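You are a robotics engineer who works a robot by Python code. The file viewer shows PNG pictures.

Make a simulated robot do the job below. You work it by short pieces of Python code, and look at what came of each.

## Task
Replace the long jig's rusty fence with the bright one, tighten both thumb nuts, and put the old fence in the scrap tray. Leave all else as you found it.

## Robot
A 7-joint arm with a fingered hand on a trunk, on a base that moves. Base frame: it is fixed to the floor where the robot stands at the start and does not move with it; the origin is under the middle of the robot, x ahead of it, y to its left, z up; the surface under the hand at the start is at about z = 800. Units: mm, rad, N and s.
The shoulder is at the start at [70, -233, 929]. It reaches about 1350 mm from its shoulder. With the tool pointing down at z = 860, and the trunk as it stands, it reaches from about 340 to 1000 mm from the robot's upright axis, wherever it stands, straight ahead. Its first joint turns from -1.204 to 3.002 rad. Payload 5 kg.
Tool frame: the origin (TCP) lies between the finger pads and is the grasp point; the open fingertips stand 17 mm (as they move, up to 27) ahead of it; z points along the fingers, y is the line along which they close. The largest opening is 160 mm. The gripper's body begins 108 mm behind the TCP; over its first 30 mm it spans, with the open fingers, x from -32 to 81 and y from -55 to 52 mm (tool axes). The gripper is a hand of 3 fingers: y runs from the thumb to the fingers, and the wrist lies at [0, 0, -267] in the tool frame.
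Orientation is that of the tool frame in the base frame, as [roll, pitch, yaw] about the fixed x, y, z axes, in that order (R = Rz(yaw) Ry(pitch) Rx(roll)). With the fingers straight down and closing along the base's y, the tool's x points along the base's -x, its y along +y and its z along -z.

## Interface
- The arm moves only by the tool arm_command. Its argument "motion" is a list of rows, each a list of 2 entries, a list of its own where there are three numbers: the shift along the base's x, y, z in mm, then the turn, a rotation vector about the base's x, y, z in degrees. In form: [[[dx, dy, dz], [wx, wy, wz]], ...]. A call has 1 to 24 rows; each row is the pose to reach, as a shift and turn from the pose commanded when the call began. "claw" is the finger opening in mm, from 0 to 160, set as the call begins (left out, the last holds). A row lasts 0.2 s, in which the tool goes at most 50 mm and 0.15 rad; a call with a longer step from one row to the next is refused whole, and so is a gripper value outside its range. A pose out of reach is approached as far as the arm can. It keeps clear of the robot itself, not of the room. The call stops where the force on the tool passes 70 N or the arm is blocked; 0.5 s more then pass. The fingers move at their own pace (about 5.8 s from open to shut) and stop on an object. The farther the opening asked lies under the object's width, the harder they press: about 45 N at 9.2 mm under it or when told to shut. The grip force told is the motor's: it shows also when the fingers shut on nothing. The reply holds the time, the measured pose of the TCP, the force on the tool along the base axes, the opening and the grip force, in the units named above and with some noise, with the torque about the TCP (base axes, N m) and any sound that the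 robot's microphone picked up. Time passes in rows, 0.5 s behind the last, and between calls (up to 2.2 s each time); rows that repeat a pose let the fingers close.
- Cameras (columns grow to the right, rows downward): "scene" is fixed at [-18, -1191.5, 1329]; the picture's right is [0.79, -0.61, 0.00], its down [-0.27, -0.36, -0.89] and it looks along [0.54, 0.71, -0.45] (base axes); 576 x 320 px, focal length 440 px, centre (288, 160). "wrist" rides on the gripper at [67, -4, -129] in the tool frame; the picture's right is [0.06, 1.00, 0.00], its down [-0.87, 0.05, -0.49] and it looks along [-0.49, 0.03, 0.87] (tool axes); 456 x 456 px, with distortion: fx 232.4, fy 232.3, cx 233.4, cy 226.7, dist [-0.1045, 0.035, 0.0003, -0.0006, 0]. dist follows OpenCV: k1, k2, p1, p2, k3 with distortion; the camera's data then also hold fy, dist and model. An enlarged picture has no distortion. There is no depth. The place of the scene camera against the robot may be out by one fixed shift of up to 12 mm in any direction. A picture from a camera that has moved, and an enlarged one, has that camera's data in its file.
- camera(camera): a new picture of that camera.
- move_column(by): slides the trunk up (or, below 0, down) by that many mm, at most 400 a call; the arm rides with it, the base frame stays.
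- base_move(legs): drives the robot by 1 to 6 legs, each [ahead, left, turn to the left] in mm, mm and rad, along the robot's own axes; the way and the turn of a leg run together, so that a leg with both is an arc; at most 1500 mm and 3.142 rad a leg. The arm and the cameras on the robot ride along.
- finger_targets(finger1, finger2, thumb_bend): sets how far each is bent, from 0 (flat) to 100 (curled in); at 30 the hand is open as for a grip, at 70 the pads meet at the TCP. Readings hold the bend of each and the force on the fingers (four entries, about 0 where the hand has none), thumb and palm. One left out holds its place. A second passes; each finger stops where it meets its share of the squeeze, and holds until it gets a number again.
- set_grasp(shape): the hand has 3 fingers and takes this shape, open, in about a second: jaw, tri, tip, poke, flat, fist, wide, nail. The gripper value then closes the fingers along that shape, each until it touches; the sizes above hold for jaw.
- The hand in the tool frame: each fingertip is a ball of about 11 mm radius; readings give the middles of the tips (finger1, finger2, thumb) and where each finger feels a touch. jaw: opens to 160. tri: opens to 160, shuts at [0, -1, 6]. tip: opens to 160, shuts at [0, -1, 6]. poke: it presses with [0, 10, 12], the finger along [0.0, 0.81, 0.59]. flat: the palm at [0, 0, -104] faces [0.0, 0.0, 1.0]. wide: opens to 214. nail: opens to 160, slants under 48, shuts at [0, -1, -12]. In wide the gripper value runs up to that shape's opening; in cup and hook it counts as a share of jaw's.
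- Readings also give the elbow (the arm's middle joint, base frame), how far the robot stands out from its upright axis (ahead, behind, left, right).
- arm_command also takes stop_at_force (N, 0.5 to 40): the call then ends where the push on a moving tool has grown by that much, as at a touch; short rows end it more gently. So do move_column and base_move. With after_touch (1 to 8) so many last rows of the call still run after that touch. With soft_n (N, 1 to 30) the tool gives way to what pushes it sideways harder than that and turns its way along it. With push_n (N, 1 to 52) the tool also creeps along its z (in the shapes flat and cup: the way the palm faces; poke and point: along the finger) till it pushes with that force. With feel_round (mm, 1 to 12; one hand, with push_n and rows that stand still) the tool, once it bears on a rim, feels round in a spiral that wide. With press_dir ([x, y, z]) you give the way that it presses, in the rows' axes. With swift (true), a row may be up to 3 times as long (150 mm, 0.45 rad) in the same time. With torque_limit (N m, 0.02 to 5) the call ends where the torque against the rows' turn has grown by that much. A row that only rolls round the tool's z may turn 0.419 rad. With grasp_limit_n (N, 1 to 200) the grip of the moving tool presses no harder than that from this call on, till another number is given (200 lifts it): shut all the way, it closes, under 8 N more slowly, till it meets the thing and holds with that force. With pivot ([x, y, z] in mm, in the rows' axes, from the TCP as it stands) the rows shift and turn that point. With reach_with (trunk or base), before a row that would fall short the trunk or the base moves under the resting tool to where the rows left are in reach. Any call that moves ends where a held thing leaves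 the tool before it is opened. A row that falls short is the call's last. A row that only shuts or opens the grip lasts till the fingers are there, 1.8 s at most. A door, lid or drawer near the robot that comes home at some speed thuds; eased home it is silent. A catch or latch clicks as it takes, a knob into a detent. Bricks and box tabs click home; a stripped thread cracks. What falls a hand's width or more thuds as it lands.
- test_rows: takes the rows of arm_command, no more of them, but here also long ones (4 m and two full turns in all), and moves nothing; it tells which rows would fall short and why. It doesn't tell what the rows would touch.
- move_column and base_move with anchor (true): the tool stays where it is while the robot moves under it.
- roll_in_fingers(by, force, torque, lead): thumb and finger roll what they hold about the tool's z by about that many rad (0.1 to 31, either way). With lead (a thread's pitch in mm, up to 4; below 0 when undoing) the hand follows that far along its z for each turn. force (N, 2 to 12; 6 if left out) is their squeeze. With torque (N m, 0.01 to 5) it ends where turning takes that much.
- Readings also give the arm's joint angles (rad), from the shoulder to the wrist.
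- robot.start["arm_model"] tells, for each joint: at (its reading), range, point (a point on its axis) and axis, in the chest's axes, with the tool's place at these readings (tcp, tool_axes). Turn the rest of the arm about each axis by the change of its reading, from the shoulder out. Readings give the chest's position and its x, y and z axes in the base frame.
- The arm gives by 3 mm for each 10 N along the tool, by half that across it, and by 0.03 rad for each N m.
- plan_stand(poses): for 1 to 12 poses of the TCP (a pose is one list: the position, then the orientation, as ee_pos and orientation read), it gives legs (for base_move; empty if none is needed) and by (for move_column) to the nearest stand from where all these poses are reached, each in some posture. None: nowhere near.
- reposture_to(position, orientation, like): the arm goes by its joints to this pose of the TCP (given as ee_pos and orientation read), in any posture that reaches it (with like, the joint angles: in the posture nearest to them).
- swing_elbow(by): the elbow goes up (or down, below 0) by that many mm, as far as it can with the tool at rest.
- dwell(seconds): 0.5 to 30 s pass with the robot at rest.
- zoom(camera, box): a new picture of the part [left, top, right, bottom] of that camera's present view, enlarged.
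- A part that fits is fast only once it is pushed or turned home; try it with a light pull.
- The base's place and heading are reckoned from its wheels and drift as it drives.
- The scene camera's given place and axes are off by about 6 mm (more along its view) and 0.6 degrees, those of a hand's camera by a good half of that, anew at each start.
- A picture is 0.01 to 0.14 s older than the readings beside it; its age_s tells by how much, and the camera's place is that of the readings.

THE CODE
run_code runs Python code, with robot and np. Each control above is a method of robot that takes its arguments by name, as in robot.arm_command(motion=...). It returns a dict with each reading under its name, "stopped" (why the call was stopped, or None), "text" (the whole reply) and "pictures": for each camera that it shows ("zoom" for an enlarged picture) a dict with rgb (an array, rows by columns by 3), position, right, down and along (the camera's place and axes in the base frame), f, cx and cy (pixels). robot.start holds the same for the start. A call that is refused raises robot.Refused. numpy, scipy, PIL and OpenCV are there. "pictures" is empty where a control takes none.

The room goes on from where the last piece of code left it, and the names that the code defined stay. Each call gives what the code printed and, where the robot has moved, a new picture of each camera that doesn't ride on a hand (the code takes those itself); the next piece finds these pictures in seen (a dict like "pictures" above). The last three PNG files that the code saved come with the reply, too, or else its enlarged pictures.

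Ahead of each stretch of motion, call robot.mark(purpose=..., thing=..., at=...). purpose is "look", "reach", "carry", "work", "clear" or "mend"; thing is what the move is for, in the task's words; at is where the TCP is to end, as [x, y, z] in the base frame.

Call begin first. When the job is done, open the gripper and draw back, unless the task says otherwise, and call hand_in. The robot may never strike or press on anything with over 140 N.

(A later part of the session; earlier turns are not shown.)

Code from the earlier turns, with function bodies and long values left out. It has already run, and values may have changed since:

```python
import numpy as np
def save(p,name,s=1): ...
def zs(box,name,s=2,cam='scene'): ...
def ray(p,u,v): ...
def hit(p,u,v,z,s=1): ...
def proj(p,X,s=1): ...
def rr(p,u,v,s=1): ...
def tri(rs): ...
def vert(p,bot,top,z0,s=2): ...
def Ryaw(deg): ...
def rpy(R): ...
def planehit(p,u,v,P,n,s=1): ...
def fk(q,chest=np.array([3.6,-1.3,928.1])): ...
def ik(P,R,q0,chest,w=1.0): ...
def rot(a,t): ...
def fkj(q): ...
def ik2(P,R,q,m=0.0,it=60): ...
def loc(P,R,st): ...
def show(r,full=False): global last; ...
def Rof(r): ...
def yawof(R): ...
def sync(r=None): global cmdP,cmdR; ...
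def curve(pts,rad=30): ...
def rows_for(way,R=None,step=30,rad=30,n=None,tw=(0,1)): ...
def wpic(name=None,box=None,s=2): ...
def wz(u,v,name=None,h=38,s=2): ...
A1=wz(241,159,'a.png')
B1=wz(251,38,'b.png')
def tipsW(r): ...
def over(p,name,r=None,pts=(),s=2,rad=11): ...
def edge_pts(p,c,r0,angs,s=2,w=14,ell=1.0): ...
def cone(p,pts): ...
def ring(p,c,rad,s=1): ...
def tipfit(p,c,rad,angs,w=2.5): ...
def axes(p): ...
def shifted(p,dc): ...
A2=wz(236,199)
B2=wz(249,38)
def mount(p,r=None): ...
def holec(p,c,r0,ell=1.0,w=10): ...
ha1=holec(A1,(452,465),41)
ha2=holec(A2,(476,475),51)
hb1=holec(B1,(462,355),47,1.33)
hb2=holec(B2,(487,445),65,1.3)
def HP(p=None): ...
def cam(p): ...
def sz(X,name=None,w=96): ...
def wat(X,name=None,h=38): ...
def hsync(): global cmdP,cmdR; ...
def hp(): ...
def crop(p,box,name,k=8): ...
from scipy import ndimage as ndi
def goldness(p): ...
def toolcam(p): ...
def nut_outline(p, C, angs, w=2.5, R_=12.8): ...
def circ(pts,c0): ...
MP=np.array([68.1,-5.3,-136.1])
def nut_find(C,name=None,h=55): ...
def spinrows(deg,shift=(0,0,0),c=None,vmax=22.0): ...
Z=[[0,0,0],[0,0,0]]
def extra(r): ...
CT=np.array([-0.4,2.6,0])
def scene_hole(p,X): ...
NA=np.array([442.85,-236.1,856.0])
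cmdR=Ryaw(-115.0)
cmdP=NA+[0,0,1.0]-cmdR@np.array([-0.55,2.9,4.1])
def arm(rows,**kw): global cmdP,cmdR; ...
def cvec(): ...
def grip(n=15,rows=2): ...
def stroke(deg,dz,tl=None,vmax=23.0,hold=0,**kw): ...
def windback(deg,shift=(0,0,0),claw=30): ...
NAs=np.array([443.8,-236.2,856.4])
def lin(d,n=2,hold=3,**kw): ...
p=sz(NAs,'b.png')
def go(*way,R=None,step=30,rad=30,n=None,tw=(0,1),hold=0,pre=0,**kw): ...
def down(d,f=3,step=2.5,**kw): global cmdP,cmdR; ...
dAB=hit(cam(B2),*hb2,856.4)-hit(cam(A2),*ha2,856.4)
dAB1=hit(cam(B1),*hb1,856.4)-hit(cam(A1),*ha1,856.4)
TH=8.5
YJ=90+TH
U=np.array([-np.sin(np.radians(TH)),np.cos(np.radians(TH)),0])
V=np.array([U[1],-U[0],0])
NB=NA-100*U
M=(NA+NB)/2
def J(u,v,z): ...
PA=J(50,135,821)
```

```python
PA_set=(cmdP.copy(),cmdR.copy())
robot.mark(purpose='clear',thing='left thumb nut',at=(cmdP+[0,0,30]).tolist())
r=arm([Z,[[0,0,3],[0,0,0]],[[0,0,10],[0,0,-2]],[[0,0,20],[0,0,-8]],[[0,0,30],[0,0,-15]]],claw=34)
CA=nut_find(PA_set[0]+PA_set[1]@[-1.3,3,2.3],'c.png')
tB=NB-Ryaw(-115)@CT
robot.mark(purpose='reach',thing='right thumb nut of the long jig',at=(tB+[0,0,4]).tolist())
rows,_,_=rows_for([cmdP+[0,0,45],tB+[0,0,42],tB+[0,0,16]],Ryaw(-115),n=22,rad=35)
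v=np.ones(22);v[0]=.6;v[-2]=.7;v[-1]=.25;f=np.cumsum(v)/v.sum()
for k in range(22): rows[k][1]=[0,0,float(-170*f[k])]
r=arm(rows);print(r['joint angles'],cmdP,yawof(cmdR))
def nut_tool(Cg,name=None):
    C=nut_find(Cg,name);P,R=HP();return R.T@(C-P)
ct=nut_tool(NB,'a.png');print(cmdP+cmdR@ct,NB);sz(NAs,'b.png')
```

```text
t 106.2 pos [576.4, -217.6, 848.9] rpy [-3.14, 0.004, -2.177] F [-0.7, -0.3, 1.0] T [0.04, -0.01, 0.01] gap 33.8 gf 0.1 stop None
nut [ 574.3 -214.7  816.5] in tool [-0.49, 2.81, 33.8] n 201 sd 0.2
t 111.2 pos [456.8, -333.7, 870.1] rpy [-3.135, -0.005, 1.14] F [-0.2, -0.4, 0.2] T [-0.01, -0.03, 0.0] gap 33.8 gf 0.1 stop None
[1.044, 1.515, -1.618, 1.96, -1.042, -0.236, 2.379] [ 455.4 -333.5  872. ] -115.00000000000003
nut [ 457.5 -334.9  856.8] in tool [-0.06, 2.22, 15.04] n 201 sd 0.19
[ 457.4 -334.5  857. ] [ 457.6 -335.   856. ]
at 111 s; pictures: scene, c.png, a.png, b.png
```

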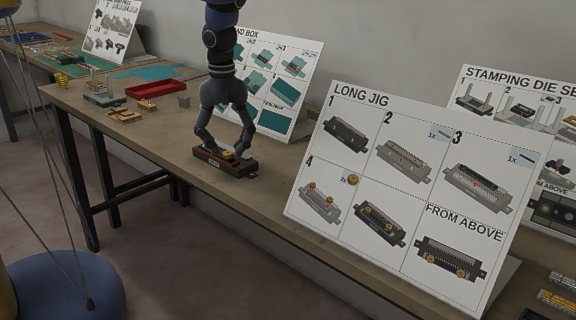

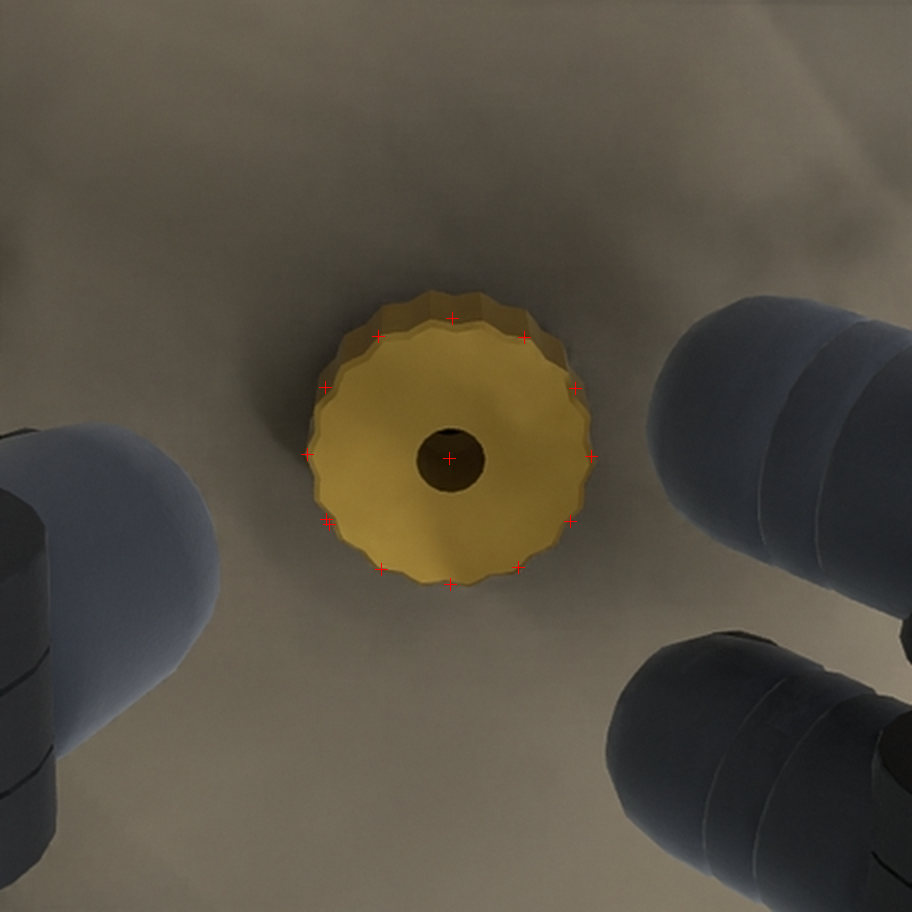

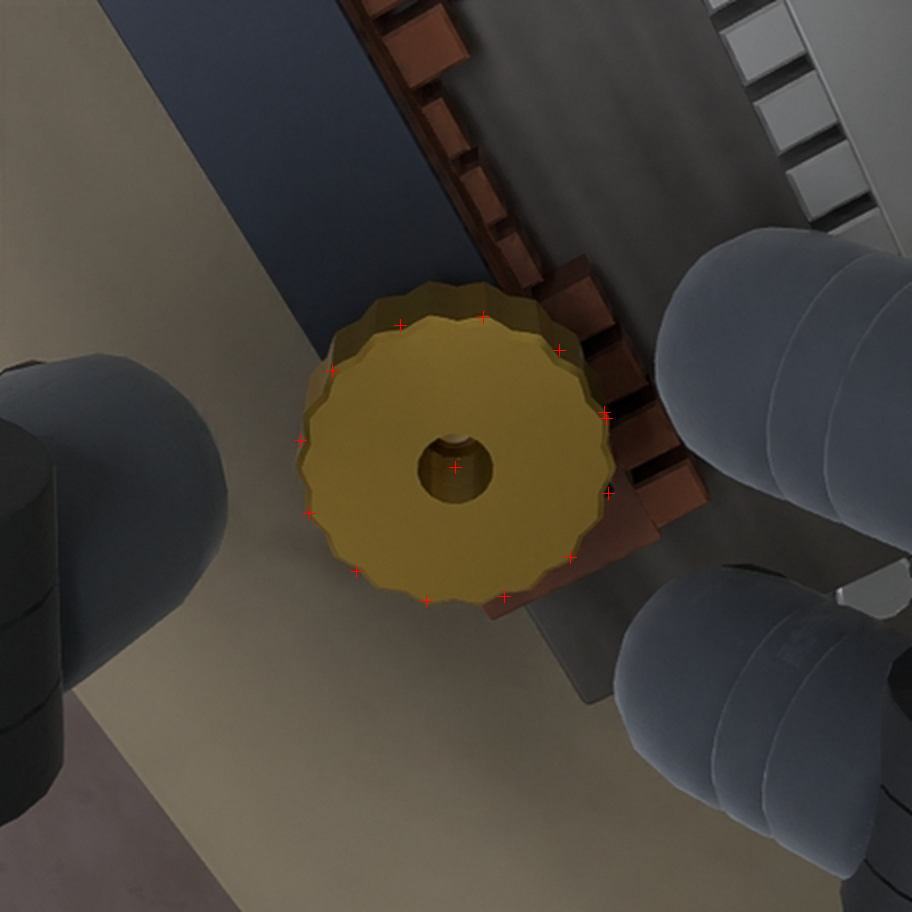

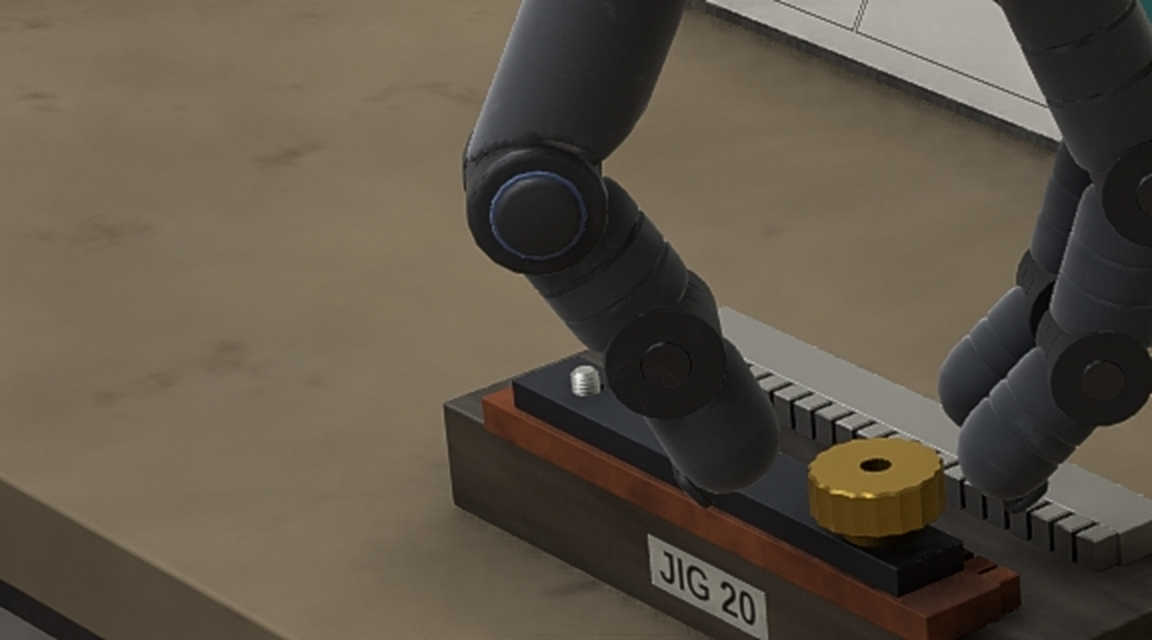

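```python
SB0=sz(NAs)
NBs=hit(SB0,875,465,856.0,2)
def scene_hole(p,X):
    u,v=proj(p,X);im=np.asarray(p['rgb']).astype(float)
    x0,y0=int(u)-16,int(v)-8;a=im[y0:y0+17,x0:x0+33,0]
    m=a<(a.min()+np.median(a))/2;lab,n=ndi.label(m);best=None
    for k in range(1,n+1):
        yy,xx=np.nonzero(lab==k)
        if len(yy)<25 or xx.min()==0 or xx.max()==32: continue
        mm=ndi.binary_dilation(lab==k);w_=np.clip(np.median(a)-a,0,None)*mm;cy_,cx_=ndi.center_of_mass(w_);best=(x0+cx_,y0+cy_)
    if best is None: return np.nan
    return tri([(np.array([X[0],X[1],0.]),np.array([0,0,1.])),ray(p,*best)])[0][2]
zB0=scene_hole(SB0,NBs);print('B ref',zB0)
d=cmdR@(ct-np.array([-0.5,2.7,4.0]))
r=go(cmdP+d,n=3,claw=30);ct=nut_tool(NB)
robot.mark(purpose='work',thing='right thumb nut: undo',at=(cmdP+[0,0,5]).tolist())
grip(18,3)
def turn(deg,dz=0,n=1,hold=0,**kw):
    c=cvec();rows=[]
    for k in range(n):
        x=(k+1)/n;rows.append([(np.array([0,0,dz*x])+c-rot([0,0,1],np.radians(deg*x))@c).tolist(),[0,0,float(deg*x)]])
    r=arm(rows+[rows[-1]]*hold,**kw);return r
for a in (3,3,6,8): r=turn(a,a/360)
extra(r);nut_find(NB,'a.png')
```

```text
B ref 856.0376488036512
t 112.2 pos [455.4, -332.4, 860.9] rpy [-3.136, -0.003, 1.14] F [0.3, -0.3, 0.1] T [0.0, 0.0, -0.04] gap 31.1 gf 0.1 stop None
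nut [ 459.1 -334.3  857.2] in tool [-0.59, 3.45, 4.53] n 201 sd 0.19
t 113.8 pos [455.6, -332.3, 860.8] rpy [-3.138, -0.003, 1.139] F [0.3, 1.4, 0.0] T [0.0, -0.01, -0.08] gap 17.3 gf 12.9 stop None
    mean force: [0.11, -0.08, -0.04] | bend: [66.0, 66.0, 66.0] | finger forces: [4.7, 7.0, 0.0, 0.0, 11.1, 0.0] | fingertips: [[15.2, 18.3, 5.8], [-15.1, 19.1, 5.4], [0.2, -20.2, 3.9]] | touch: [[9.1, 12.9, 5.9], [-9.9, 13.2, 6.0], [-2.1, -11.3, 3.9]]
t 114.4 pos [455.6, -332.6, 860.8] rpy [-3.137, -0.004, 1.19] F [-0.8, 0.6, 1.2] T [-0.04, 0.01, -0.04] gap 17.3 gf 13.3 stop None
t 114.9 pos [455.5, -332.6, 860.8] rpy [-3.137, -0.002, 1.244] F [1.4, -0.5, -0.1] T [-0.01, -0.06, -0.03] gap 17.3 gf 13.3 stop None
t 115.7 pos [455.4, -332.9, 860.8] rpy [3.14, -0.003, 1.348] F [-1.9, -1.3, 0.5] T [-0.01, -0.02, -0.02] gap 17.2 gf 12.6 stop None
t 116.2 pos [455.1, -334.8, 859.2] rpy [-3.141, -0.004, 1.489] F [-1.1, 0.1, 0.9] T [-0.02, -0.05, -0.01] gap 16.8 gf 12.1 stop None
    bend: [67.0, 66.0, 66.0] | finger forces: [4.5, 7.1, 0.0, 0.1, 12.2, 0.1] | fingertips: [[15.2, 18.3, 5.8], [-15.1, 19.1, 5.4], [-0.1, -20.0, 5.1]] | touch: [[9.5, 11.6, 5.7], [-9.6, 12.9, 5.3], [-2.5, -11.0, 4.6]]
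nut [ 457.4 -336.3  856.2] in tool [-1.08, 3.16, 5.04] n 152 sd 0.34
at 116 s; pictures: scene, a.png
```

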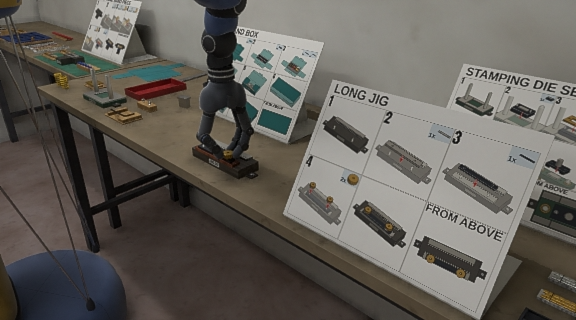

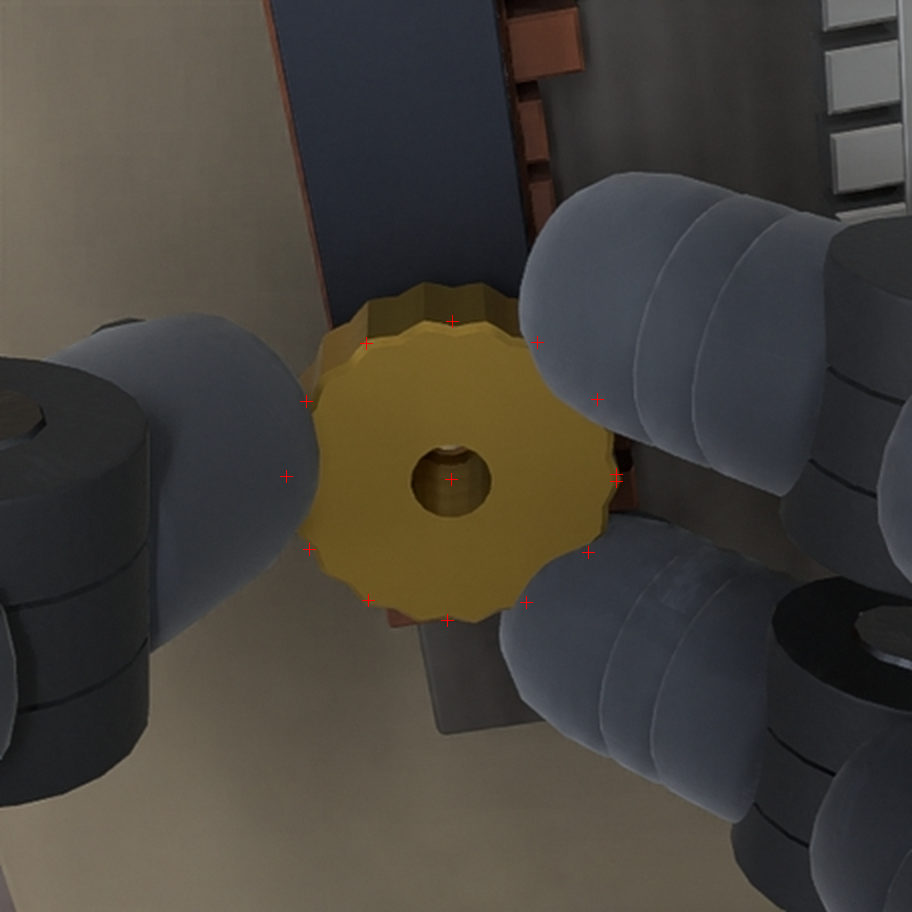

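```python
r=stroke(275,0.76,tl=0.4);print(r['joint angles'])
ok=r['stopped'] is None
for k in range(4):
    if not ok: break
    r=windback(-320,(0,0,-0.8));print(r['joint angles'])
    rise=scene_hole(sz(NAs),NBs+[0,0,0.82+0.89*k])-zB0;print('rise',rise)
    ct=nut_tool(NB+[0,0,0.82+0.89*k])
    if r['stopped'] or np.linalg.norm(ct[:2]-CT[:2])>2 or not 0<ct[2]<6: ok=False;break
    grip(15)
    r=stroke(320,0.89+(2.4 if k==3 else 0),hold=3 if k==3 else 0)
    ok=r['stopped'] is None and r['finger_gap']>12
nut_tool(NB+[0,0,5],'a.png');sz(NBs,'b.png');print(ok,cmdP,yawof(cmdR))
```

```text
t 119.5 pos [458.6, -332.8, 859.8] rpy [3.14, 0.002, 0.007] F [1.3, -0.1, -0.1] T [-0.03, 0.01, -0.03] gap 16.4 gf 13.2 stop None
    bend: [67.0, 66.0, 66.0] | finger forces: [8.4, 10.7, 0.0, 0.1, 15.9, 0.0] | fingertips: [[15.0, 17.1, 6.6], [-14.3, 18.4, 7.5], [0.4, -18.7, 3.6]] | touch: [[9.5, 11.9, 6.4], [-10.5, 13.1, 6.3], [-1.9, -11.6, 4.1]]
[1.175, 1.497, -1.777, 1.951, -1.016, -0.244, -2.765]
t 124.2 pos [456.9, -333.3, 860.7] rpy [-3.137, 0.0, 0.696] F [0.4, 0.9, 0.3] T [-0.01, 0.03, -0.01] gap 31.5 gf 0.0 stop None
[1.103, 1.503, -1.702, 1.948, -1.018, -0.241, 2.82]
rise 0.8122820011634531
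nut [ 457.5 -335.4  856.3] in tool [-0.71, 2.71, 4.38] n 201 sd 0.19
t 125.9 pos [456.6, -333.3, 860.2] rpy [-3.137, 0.0, 0.701] F [-0.6, 0.4, -0.8] T [-0.02, -0.03, -0.02] gap 18.9 gf 11.1 stop None
    mean force: [-0.32, 0.2, 0.05] | bend: [66.0, 66.0, 65.0] | finger forces: [4.3, 3.9, 0.1, 0.0, 8.4, 0.1] | fingertips: [[14.5, 18.6, 5.7], [-14.7, 18.6, 5.8], [-0.1, -19.8, 4.4]] | touch: [[10.0, 12.7, 5.2], [-8.3, 13.2, 6.0], [0.7, -10.8, 3.9]]
t 129.6 pos [457.8, -332.2, 859.7] rpy [3.14, 0.001, 0.006] F [0.2, -2.3, 0.0] T [0.0, 0.04, 0.0] gap 17.7 gf 14.5 stop None
    bend: [66.0, 66.0, 65.0] | finger forces: [8.0, 7.3, 0.0, 0.1, 11.7, 0.0] | fingertips: [[14.5, 18.6, 5.7], [-14.6, 18.9, 6.5], [-0.1, -19.8, 4.4]] | touch: [[10.2, 11.2, 6.2], [-9.4, 13.5, 6.0], [1.1, -11.3, 4.2]]
t 134.3 pos [456.0, -331.8, 860.3] rpy [-3.135, 0.0, 0.696] F [-0.3, 0.7, 0.0] T [-0.03, 0.0, -0.01] gap 30.3 gf 0.1 stop None
[1.08, 1.501, -1.679, 1.948, -1.021, -0.241, 2.82]
rise 1.688030834299866
nut [ 457.5 -334.4  857.7] in tool [-0.88, 3.61, 3.18] n 201 sd 0.19
t 135.9 pos [456.3, -332.1, 859.9] rpy [-3.137, 0.001, 0.703] F [1.9, 0.0, 0.2] T [-0.03, -0.01, 0.01] gap 17.9 gf 14.8 stop None
    mean force: [0.36, -0.58, -0.19] | bend: [66.0, 66.0, 66.0] | finger forces: [6.0, 7.7, 0.0, 0.1, 11.7, 0.0] | fingertips: [[14.7, 17.9, 6.4], [-14.9, 18.8, 5.8], [-0.7, -18.9, 3.7]] | touch: [[8.5, 13.1, 5.6], [-11.0, 12.7, 5.6], [0.6, -9.6, 3.6]]
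t 139.6 pos [459.1, -333.3, 861.2] rpy [-3.141, 0.0, 0.009] F [2.0, -1.0, 0.7] T [-0.01, 0.0, -0.01] gap 16.8 gf 14.8 stop None
    bend: [67.0, 66.0, 66.0] | finger forces: [7.0, 9.1, 0.0, 0.0, 12.5, 0.0] | fingertips: [[14.7, 17.9, 6.4], [-14.9, 18.8, 5.8], [-0.7, -18.9, 3.7]] | touch: [[9.6, 13.1, 6.2], [-10.8, 11.4, 6.3], [-0.8, -9.8, 4.3]]
t 144.3 pos [456.3, -332.5, 859.1] rpy [-3.137, 0.002, 0.699] F [-0.1, -0.9, 0.8] T [-0.01, 0.02, 0.01] gap 29.0 gf 0.0 stop None
[1.117, 1.503, -1.719, 1.953, -1.016, -0.246, 2.819]
rise 2.5543874253414742
nut [ 458.4 -334.   859. ] in tool [-0.31, 4.01, 1.92] n 201 sd 0.2
t 145.5 pos [455.3, -333.4, 859.4] rpy [-3.14, -0.001, 0.705] F [0.5, -0.9, 0.4] T [-0.02, 0.01, -0.01] gap 16.7 gf 15.2 stop None
    mean force: [0.42, -0.59, 0.39] | bend: [66.0, 66.0, 66.0] | finger forces: [6.7, 7.3, 0.1, 0.0, 12.3, 0.0] | fingertips: [[15.0, 19.5, 5.8], [-14.9, 18.9, 5.7], [0.7, -20.0, 4.1]] | touch: [[9.3, 13.3, 6.4], [-9.2, 12.7, 6.2], [-0.5, -10.4, 2.8]]
t 149.2 pos [458.4, -333.6, 861.3] rpy [3.141, 0.003, 0.005] F [-2.6, -0.3, 0.6] T [-0.02, 0.03, -0.02] gap 16.3 gf 15.0 stop None
    bend: [66.0, 66.0, 66.0] | finger forces: [6.7, 9.2, 0.0, 0.0, 13.7, 0.1] | fingertips: [[14.4, 17.9, 6.4], [-15.2, 18.4, 6.1], [0.3, -19.9, 5.1]] | touch: [[9.9, 11.7, 6.6], [-9.3, 12.4, 6.0], [1.5, -10.8, 5.7]]
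t 154.0 pos [456.9, -333.1, 861.4] rpy [-3.136, -0.001, 0.701] F [0.4, 0.4, -0.1] T [0.02, 0.0, -0.01] gap 29.5 gf 0.0 stop None
[1.068, 1.504, -1.665, 1.95, -1.019, -0.241, 2.815]
rise 3.4342171713662992
nut [ 457.7 -335.2  860.1] in tool [-0.45, 3.2, 2.28] n 201 sd 0.19
t 155.5 pos [457.0, -334.1, 860.3] rpy [-3.135, 0.001, 0.705] F [0.3, -0.6, -0.6] T [0.02, -0.06, 0.02] gap 16.5 gf 11.6 stop None
    mean force: [0.26, -0.27, -0.16] | bend: [66.0, 65.0, 66.0] | finger forces: [4.8, 5.8, 0.0, 0.1, 10.0, 0.0] | fingertips: [[14.6, 18.2, 5.1], [-15.0, 20.3, 6.2], [0.0, -20.1, 5.6]] | touch: [[9.6, 11.2, 6.1], [-10.2, 12.4, 6.0], [0.9, -9.2, 5.1]]
t 159.7 pos [457.5, -332.8, 863.7] rpy [3.141, 0.005, -0.002] F [0.6, 0.3, 0.2] T [0.03, 0.03, -0.02] gap 16.2 gf 10.4 stop None
    mean force: [-0.01, 0.21, -0.35] | bend: [67.0, 65.0, 66.0] | finger forces: [5.1, 7.7, 0.0, 0.1, 9.6, 0.0] | fingertips: [[14.6, 18.2, 5.1], [-15.0, 20.3, 6.2], [-0.2, -19.3, 4.1]] | touch: [[8.1, 13.1, 5.3], [-10.5, 12.7, 5.8], [-0.4, -10.2, 4.6]]
nut [ 454.1 -335.5  860. ] in tool [-3.73, 3.74, 4.49] n 201 sd 0.34
True [ 457.8 -331.8  864.5] 179.99999999999997
at 160 s; pictures: scene, a.png, b.png
```

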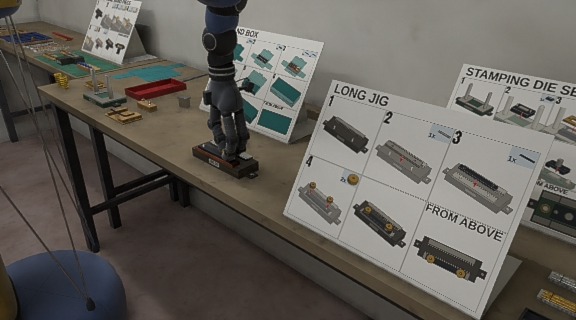

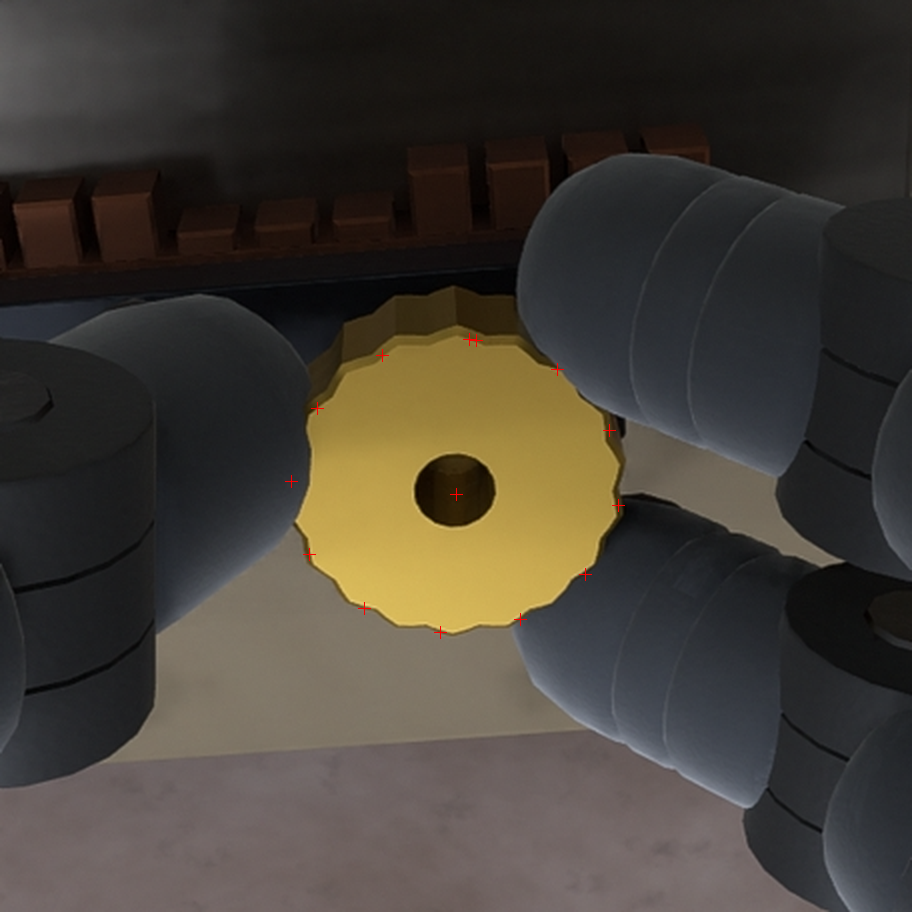

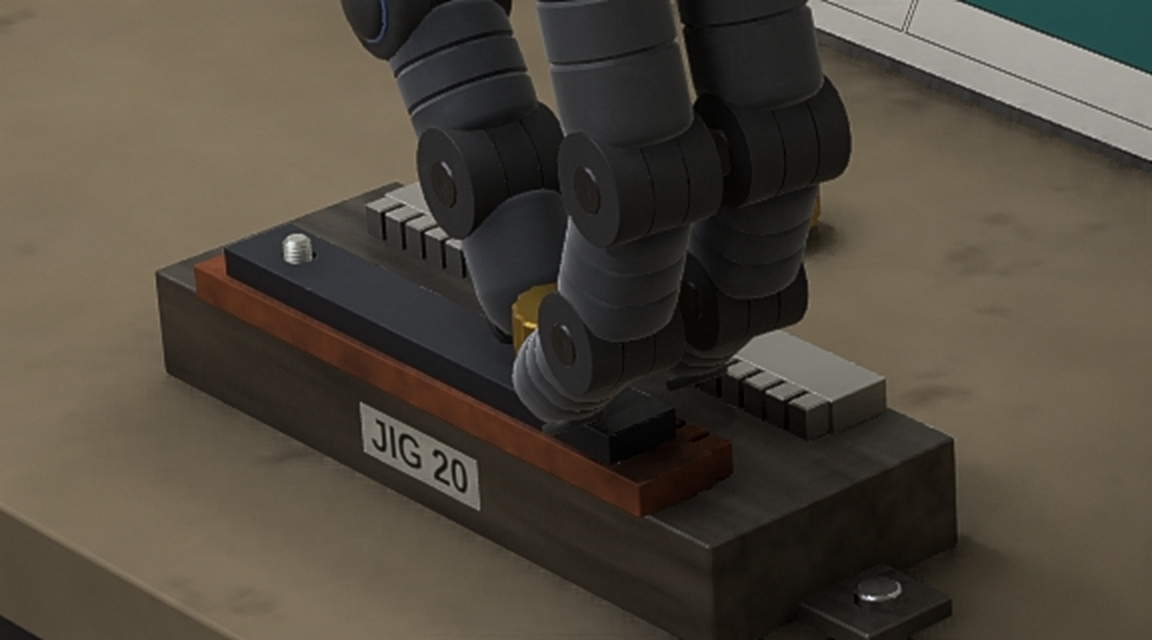

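```python
PB=J(-45,135,819.3)
robot.mark(purpose='carry',thing='right thumb nut: set aside on the bench',at=PB.tolist())
r=go(cmdP+[0,0,22],PB+[0,0,64],PB+[0,0,5],R=Ryaw(YJ),step=22,rad=35,tw=(0.05,0.97))
pB=wz(239,212,'c.png',h=45)
r=down(10,2.5,2)
sz(PB,'b.png',w=110);wz(239,212,'a.png',h=45)
```

```text
t 163.2 pos [591.4, -310.7, 823.7] rpy [3.139, -0.002, -1.415] F [-0.4, 0.4, -0.5] T [-0.01, 0.01, -0.05] gap 16.3 gf 15.2 stop None
t 164.6 pos [591.1, -311.7, 818.6] rpy [3.139, -0.002, -1.413] F [-0.5, 0.6, -0.8] T [0.01, 0.01, 0.0] gap 16.6 gf 15.1 stop stopped in row 5: the force on the tool changed by as much as was asked; the commanded pose now lies on the row's line, as far along as the tool got
   (synced)
    bend: [67.0, 65.0, 66.0] | finger forces: [7.0, 11.1, 0.0, 0.1, 14.4, 0.0] | fingertips: [[14.6, 18.2, 5.1], [-15.0, 20.3, 6.2], [0.6, -18.6, 3.8]] | touch: [[8.4, 13.1, 6.0], [-11.2, 12.5, 5.7], [-0.3, -9.6, 4.7]] | stopped in row 5: the force on the tool changed by as much as was asked; the commanded pose now lies on the row's line, as far along as the tool got
at 165 s; pictures: scene, c.png, b.png, a.png
```

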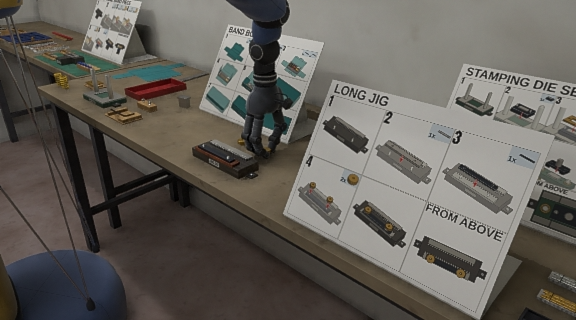

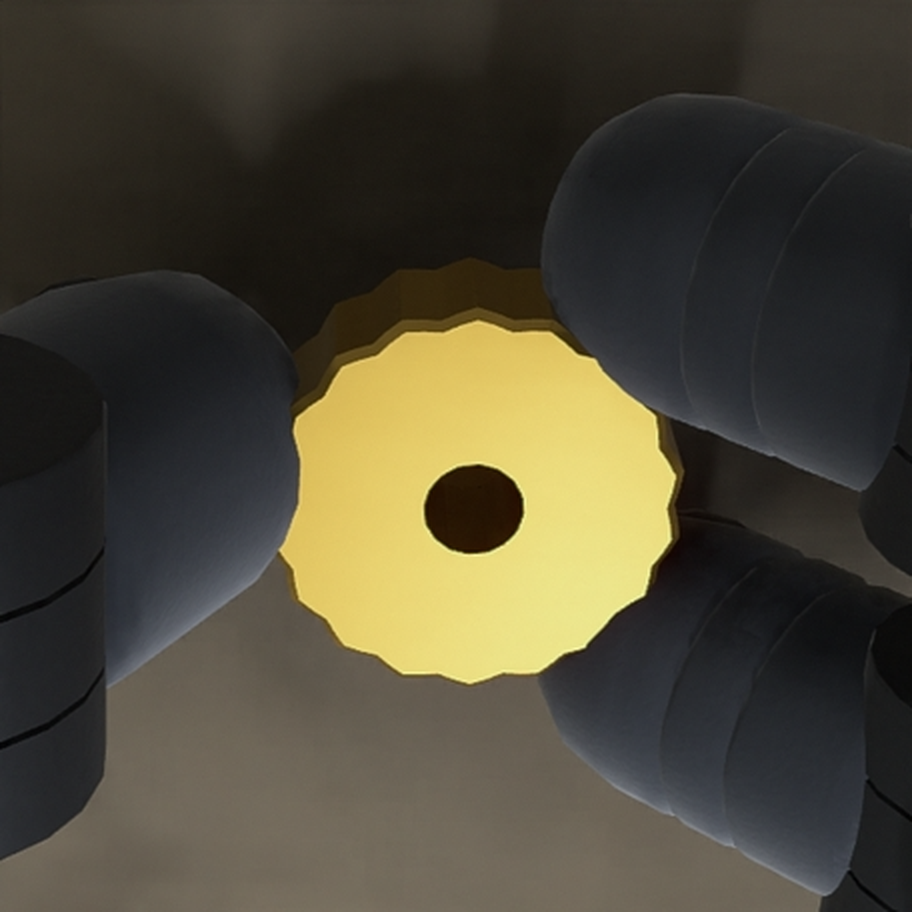

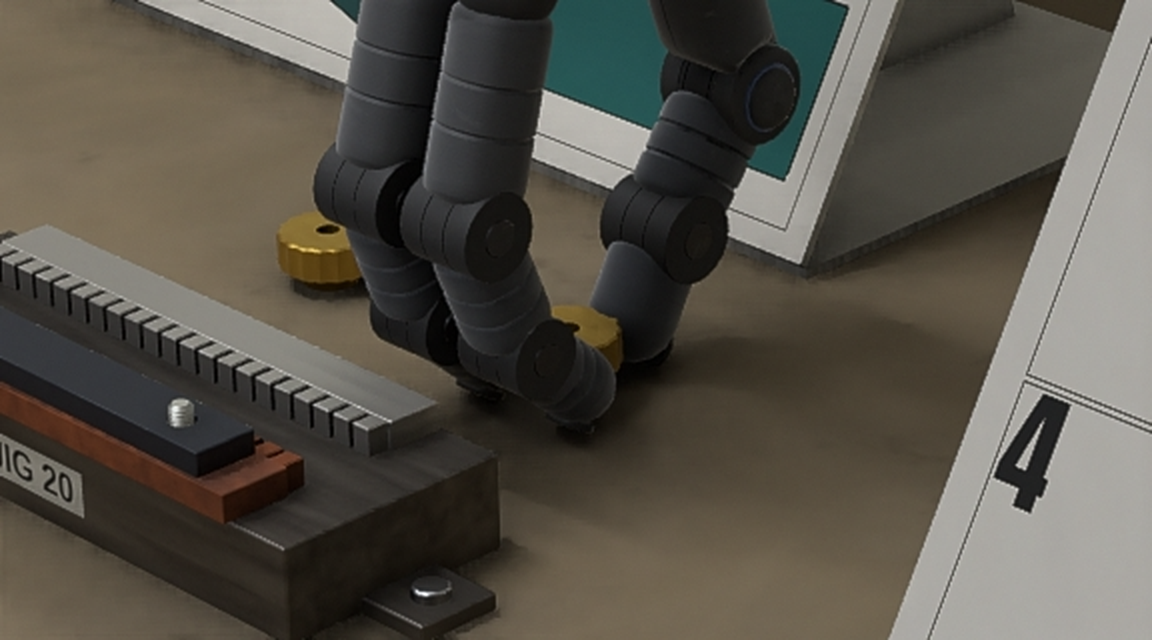

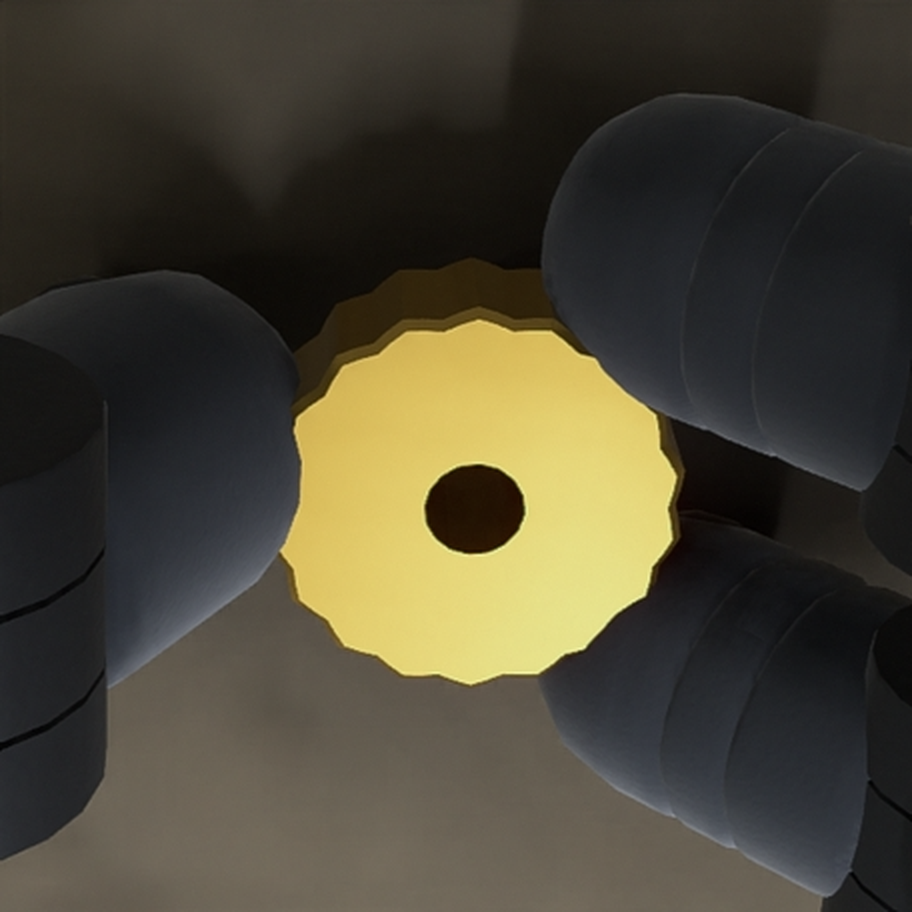

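```python
PB_set=(cmdP.copy(),cmdR.copy())
robot.mark(purpose='clear',thing='right thumb nut',at=(cmdP+[0,0,30]).tolist())
r=arm([Z,[[0,0,3],[0,0,0]],[[0,0,10],[0,0,0]],[[0,0,20],[0,0,0]],[[0,0,30],[0,0,0]]],claw=31)
ct=nut_tool(PB_set[0]+PB_set[1]@[-1.5,3.3,2.3]);CB=cmdP+cmdR@ct;print('B on bench',CB)
robot.mark(purpose='reach',thing='clamp bar on the rusty fence',at=J(0,0,850).tolist())
r=go(cmdP+[0,0,35],J(0,0,886),J(0,0,866),step=25,rad=30,claw=26);print(r['fingertips'])
WB=cam(wpic('a.png'));
EA=wat(J(50,0,841),'b.png');EB=wat(J(-50,0,841),'c.png',h=48)
```

```text
t 166.9 pos [590.7, -310.9, 849.2] rpy [3.141, -0.002, -1.413] F [0.6, -1.0, 0.0] T [0.01, -0.03, 0.03] gap 31.8 gf 0.1 stop None
nut [ 587.1 -308.5  813.2] in tool [-3.06, 3.59, 35.92] n 201 sd 0.19
B on bench [ 586.4 -307.6  812.7]
t 169.2 pos [451.6, -285.9, 865.9] rpy [3.139, -0.002, -1.413] F [1.1, 0.1, 0.0] T [0.02, -0.02, -0.02] gap 26.3 gf 0.1 stop None
[[14.1, 23.5, 5.8], [-15.2, 23.1, 6.1], [0.2, -24.9, 4.9]]
at 169 s; pictures: scene, a.png, b.png, c.png
```

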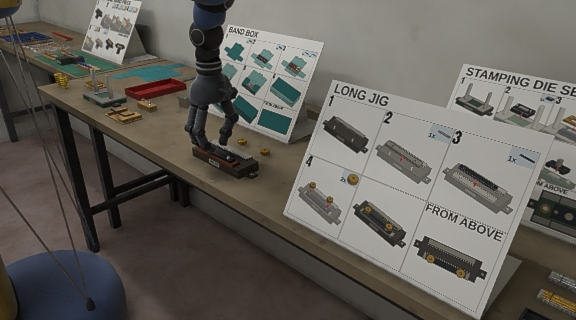

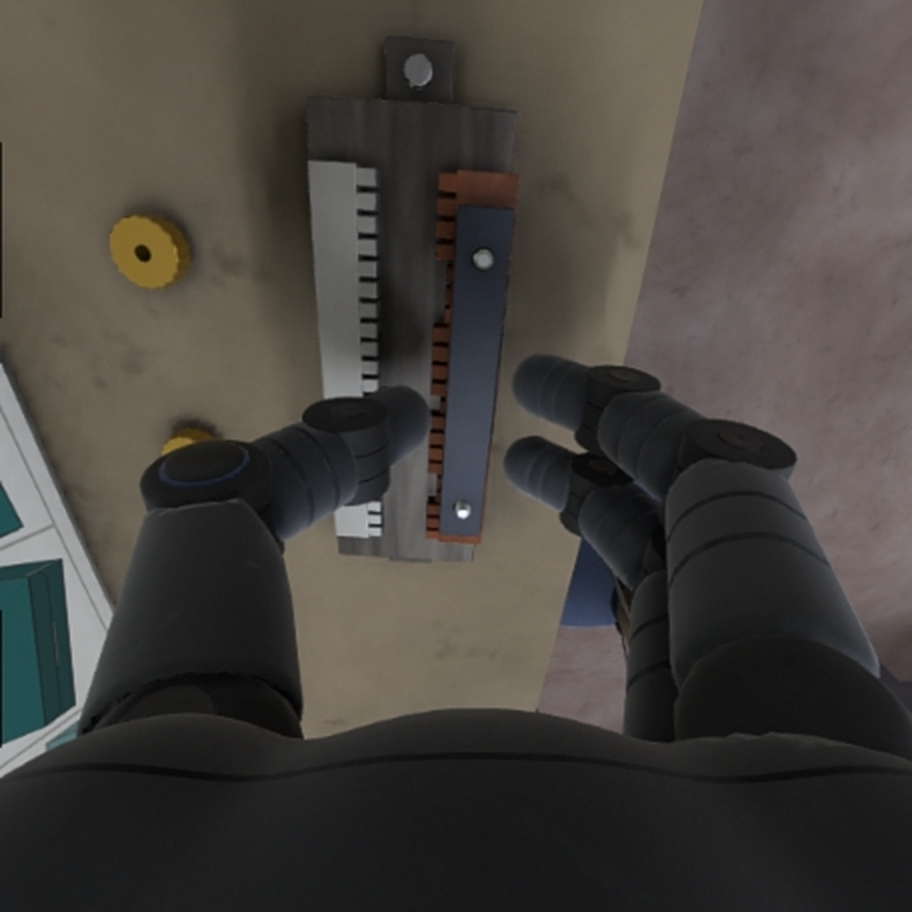

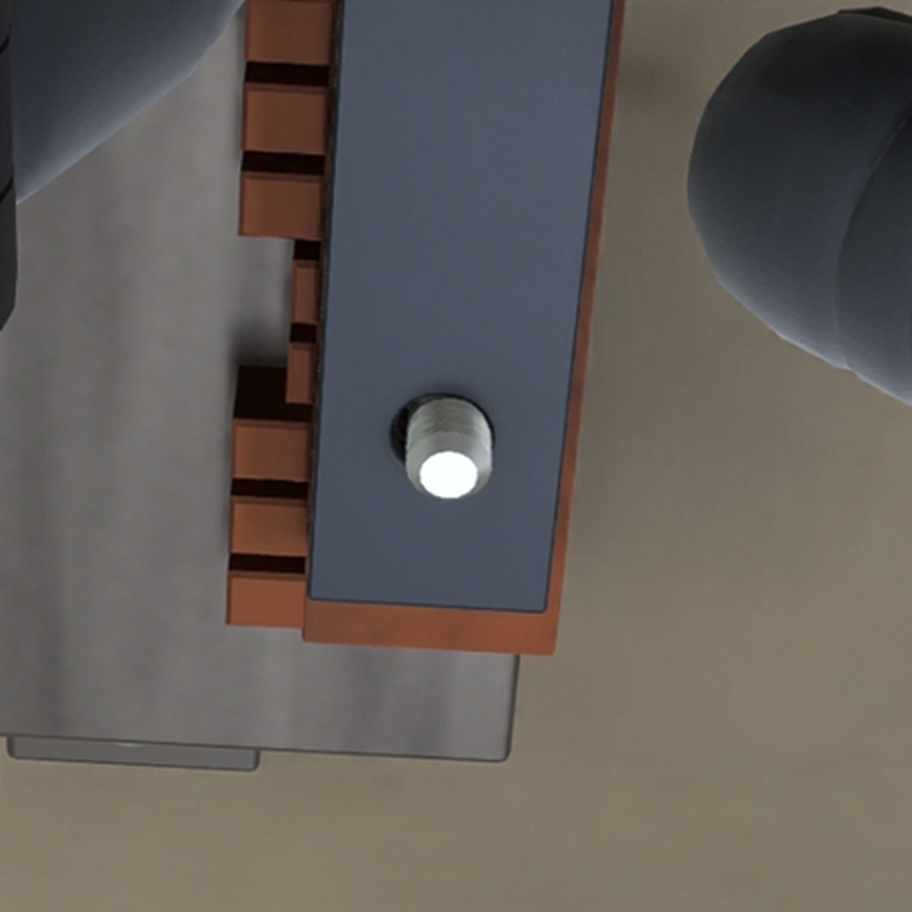

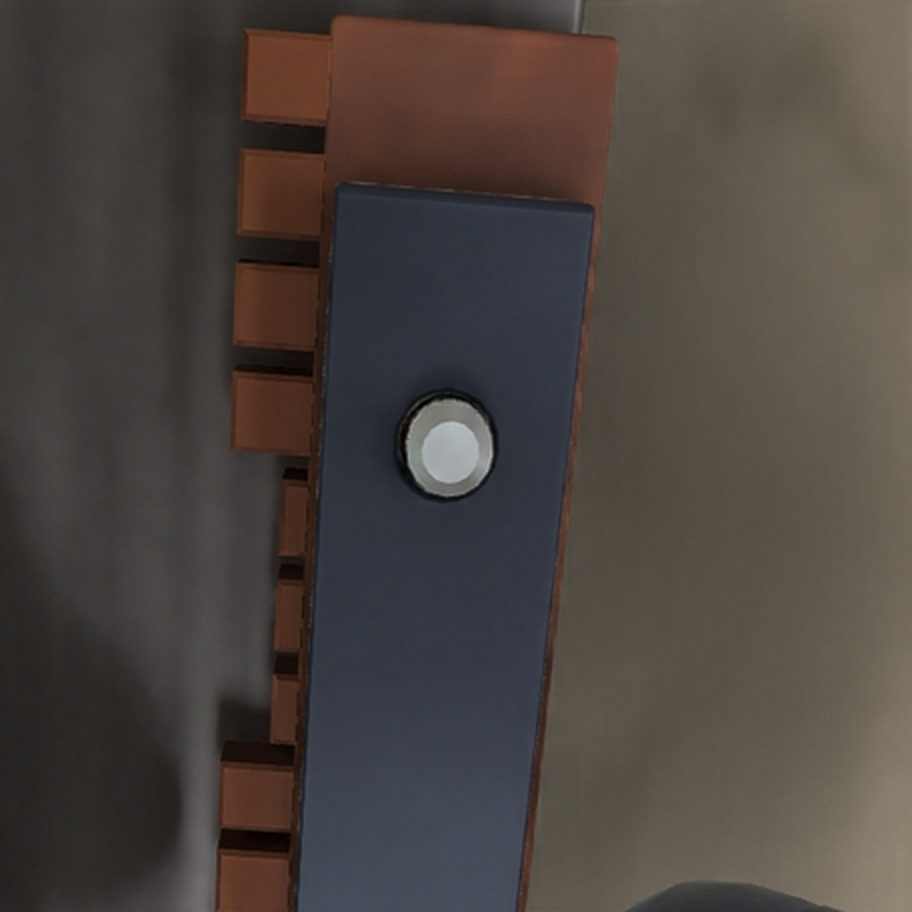

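```python
def th(p,u,v,z,s=2):
    return hit(toolcam(p),u,v,z,s)
def pair(pa,a,pb,b,L=100.0,s=2):
    A=th(pa,*a,0,s);B=th(pb,*b,0,s);k=L/np.linalg.norm(A-B);return MP+(A-MP)*k,MP+(B-MP)*k
sa,sb=pair(EA,(448,474),EB,(451,452));print('studs',np.round(sa,2).tolist(),np.round(sb,2).tolist())
ha,hb=pair(EA,(442.5,436),EB,(447,445));print('holes',np.round(ha,2).tolist(),np.round(hb,2).tolist())
zb=ha[2]
print('bar',th(EA,308,599,zb),th(EA,546,612,zb),th(EB,336,186,zb),th(EB,594,207,zb))
print('hole dia',th(EB,395,445,zb)-th(EB,499,445,zb),'stud',th(EB,404,445,zb-4)-th(EB,495,445,zb-4))
zf=zb+6
print('fence',th(EA,303,641,zf),th(EA,554,654,zf),th(EA,226,624,zf),th(EB,332,17,zf),th(EB,619,38,zf),th(EB,244,29,zf))
print('jaw',th(WB,377,300,zf-1),th(WB,316,300,zf-1),'jig edge',th(EA,518,700,zf+7),th(EB,584,15,zf+7))
print(cmdP+cmdR@sa,cmdP+cmdR@sb)
sz(J(0,0,850),'a.png')
```

```text
studs [-49.51, 0.18, 20.68] [50.48, 1.03, 20.68]
holes [-49.58, -0.25, 25.24] [50.42, 0.89, 25.24]
bar [-65.1  -9.4  25.2] [-65.3   8.4  25.2] [66.2 -7.9 25.2] [66.   9.7 25.2]
hole dia [-0.5 -7.5  0. ] stud [-0.4 -6.4  0. ]
fence [-74.3  -9.8  31.2] [-74.4   9.8  31.2] [-73.  -15.9  31.2] [76.2 -8.8 31.2] [76.2 10.8 31.2] [ 75.1 -14.8  31.2]
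jaw [ 34.1 -35.   30.2] [ 33.1 -56.7  30.2] jig edge [-85.4   7.9  38.2] [77.8  8.9 38.2]
[ 442.7 -236.6  845.3] [ 456.7 -335.6  845.3]
at 169 s; pictures: a.png
```

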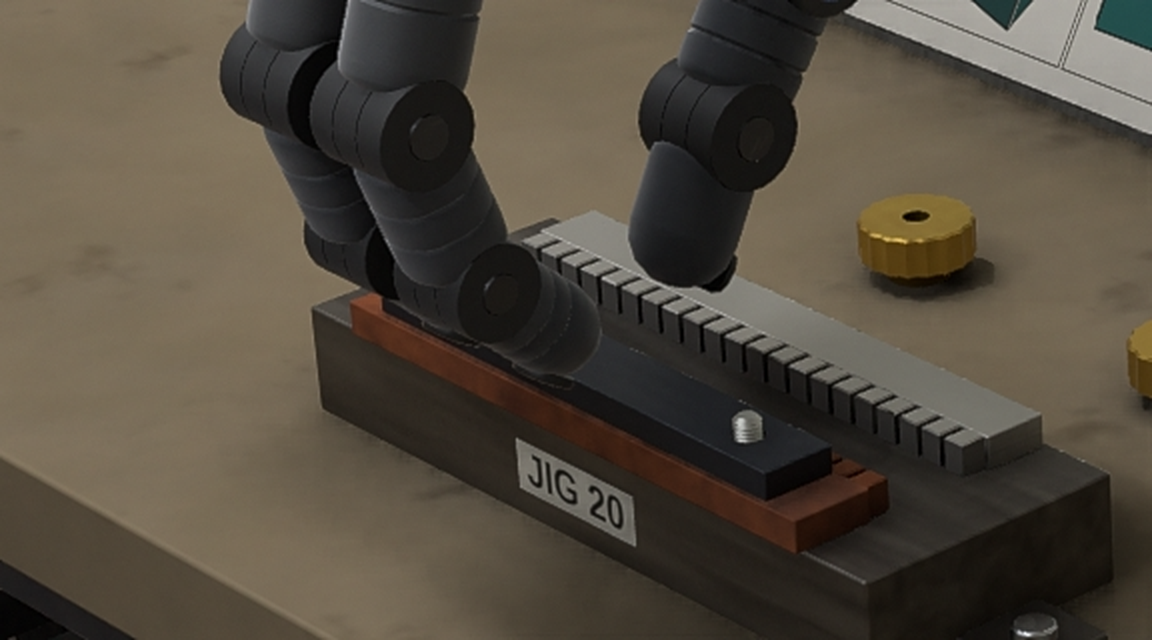

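```python
YJ=98.0
r=go(cmdP+cmdR@np.array([0.45,0.3,16.6]),R=Ryaw(YJ),n=4,claw=23,hold=2)
G0=wz(236,205,'c.png',h=70)
r=grip(15,3)
G1=wz(236,205,'a.png',h=70);sz(J(0,0,850),'b.png')
```

```text
t 170.6 pos [450.8, -286.4, 849.6] rpy [3.138, 0.001, -1.424] F [-0.5, 0.4, -0.1] T [0.0, 0.02, -0.03] gap 22.2 gf 0.0 stop None
    mean force: [0.26, 0.26, -0.37] | bend: [64.0, 64.0, 64.0] | finger forces: [0.0, 0.1, 0.0, 0.0, 0.0, 0.0] | fingertips: [[15.1, 22.2, 5.9], [-14.8, 20.8, 7.3], [-0.4, -22.7, 5.0]]
t 172.0 pos [450.9, -286.4, 850.0] rpy [3.139, 0.001, -1.424] F [0.3, -0.9, 1.1] T [0.01, -0.02, 0.02] gap 13.8 gf 14.9 stop None
    mean force: [0.05, -0.05, 0.47] | bend: [67.0, 67.0, 66.0] | finger forces: [5.4, 6.1, 0.0, 0.1, 11.7, 0.0] | fingertips: [[14.5, 16.3, 6.5], [-14.6, 15.9, 5.7], [-0.6, -17.6, 3.9]] | touch: [[15.1, 7.4, 9.2], [-15.1, 9.0, 9.1], [0.0, -8.3, 8.9]]
at 172 s; pictures: scene, c.png, a.png, b.png
```

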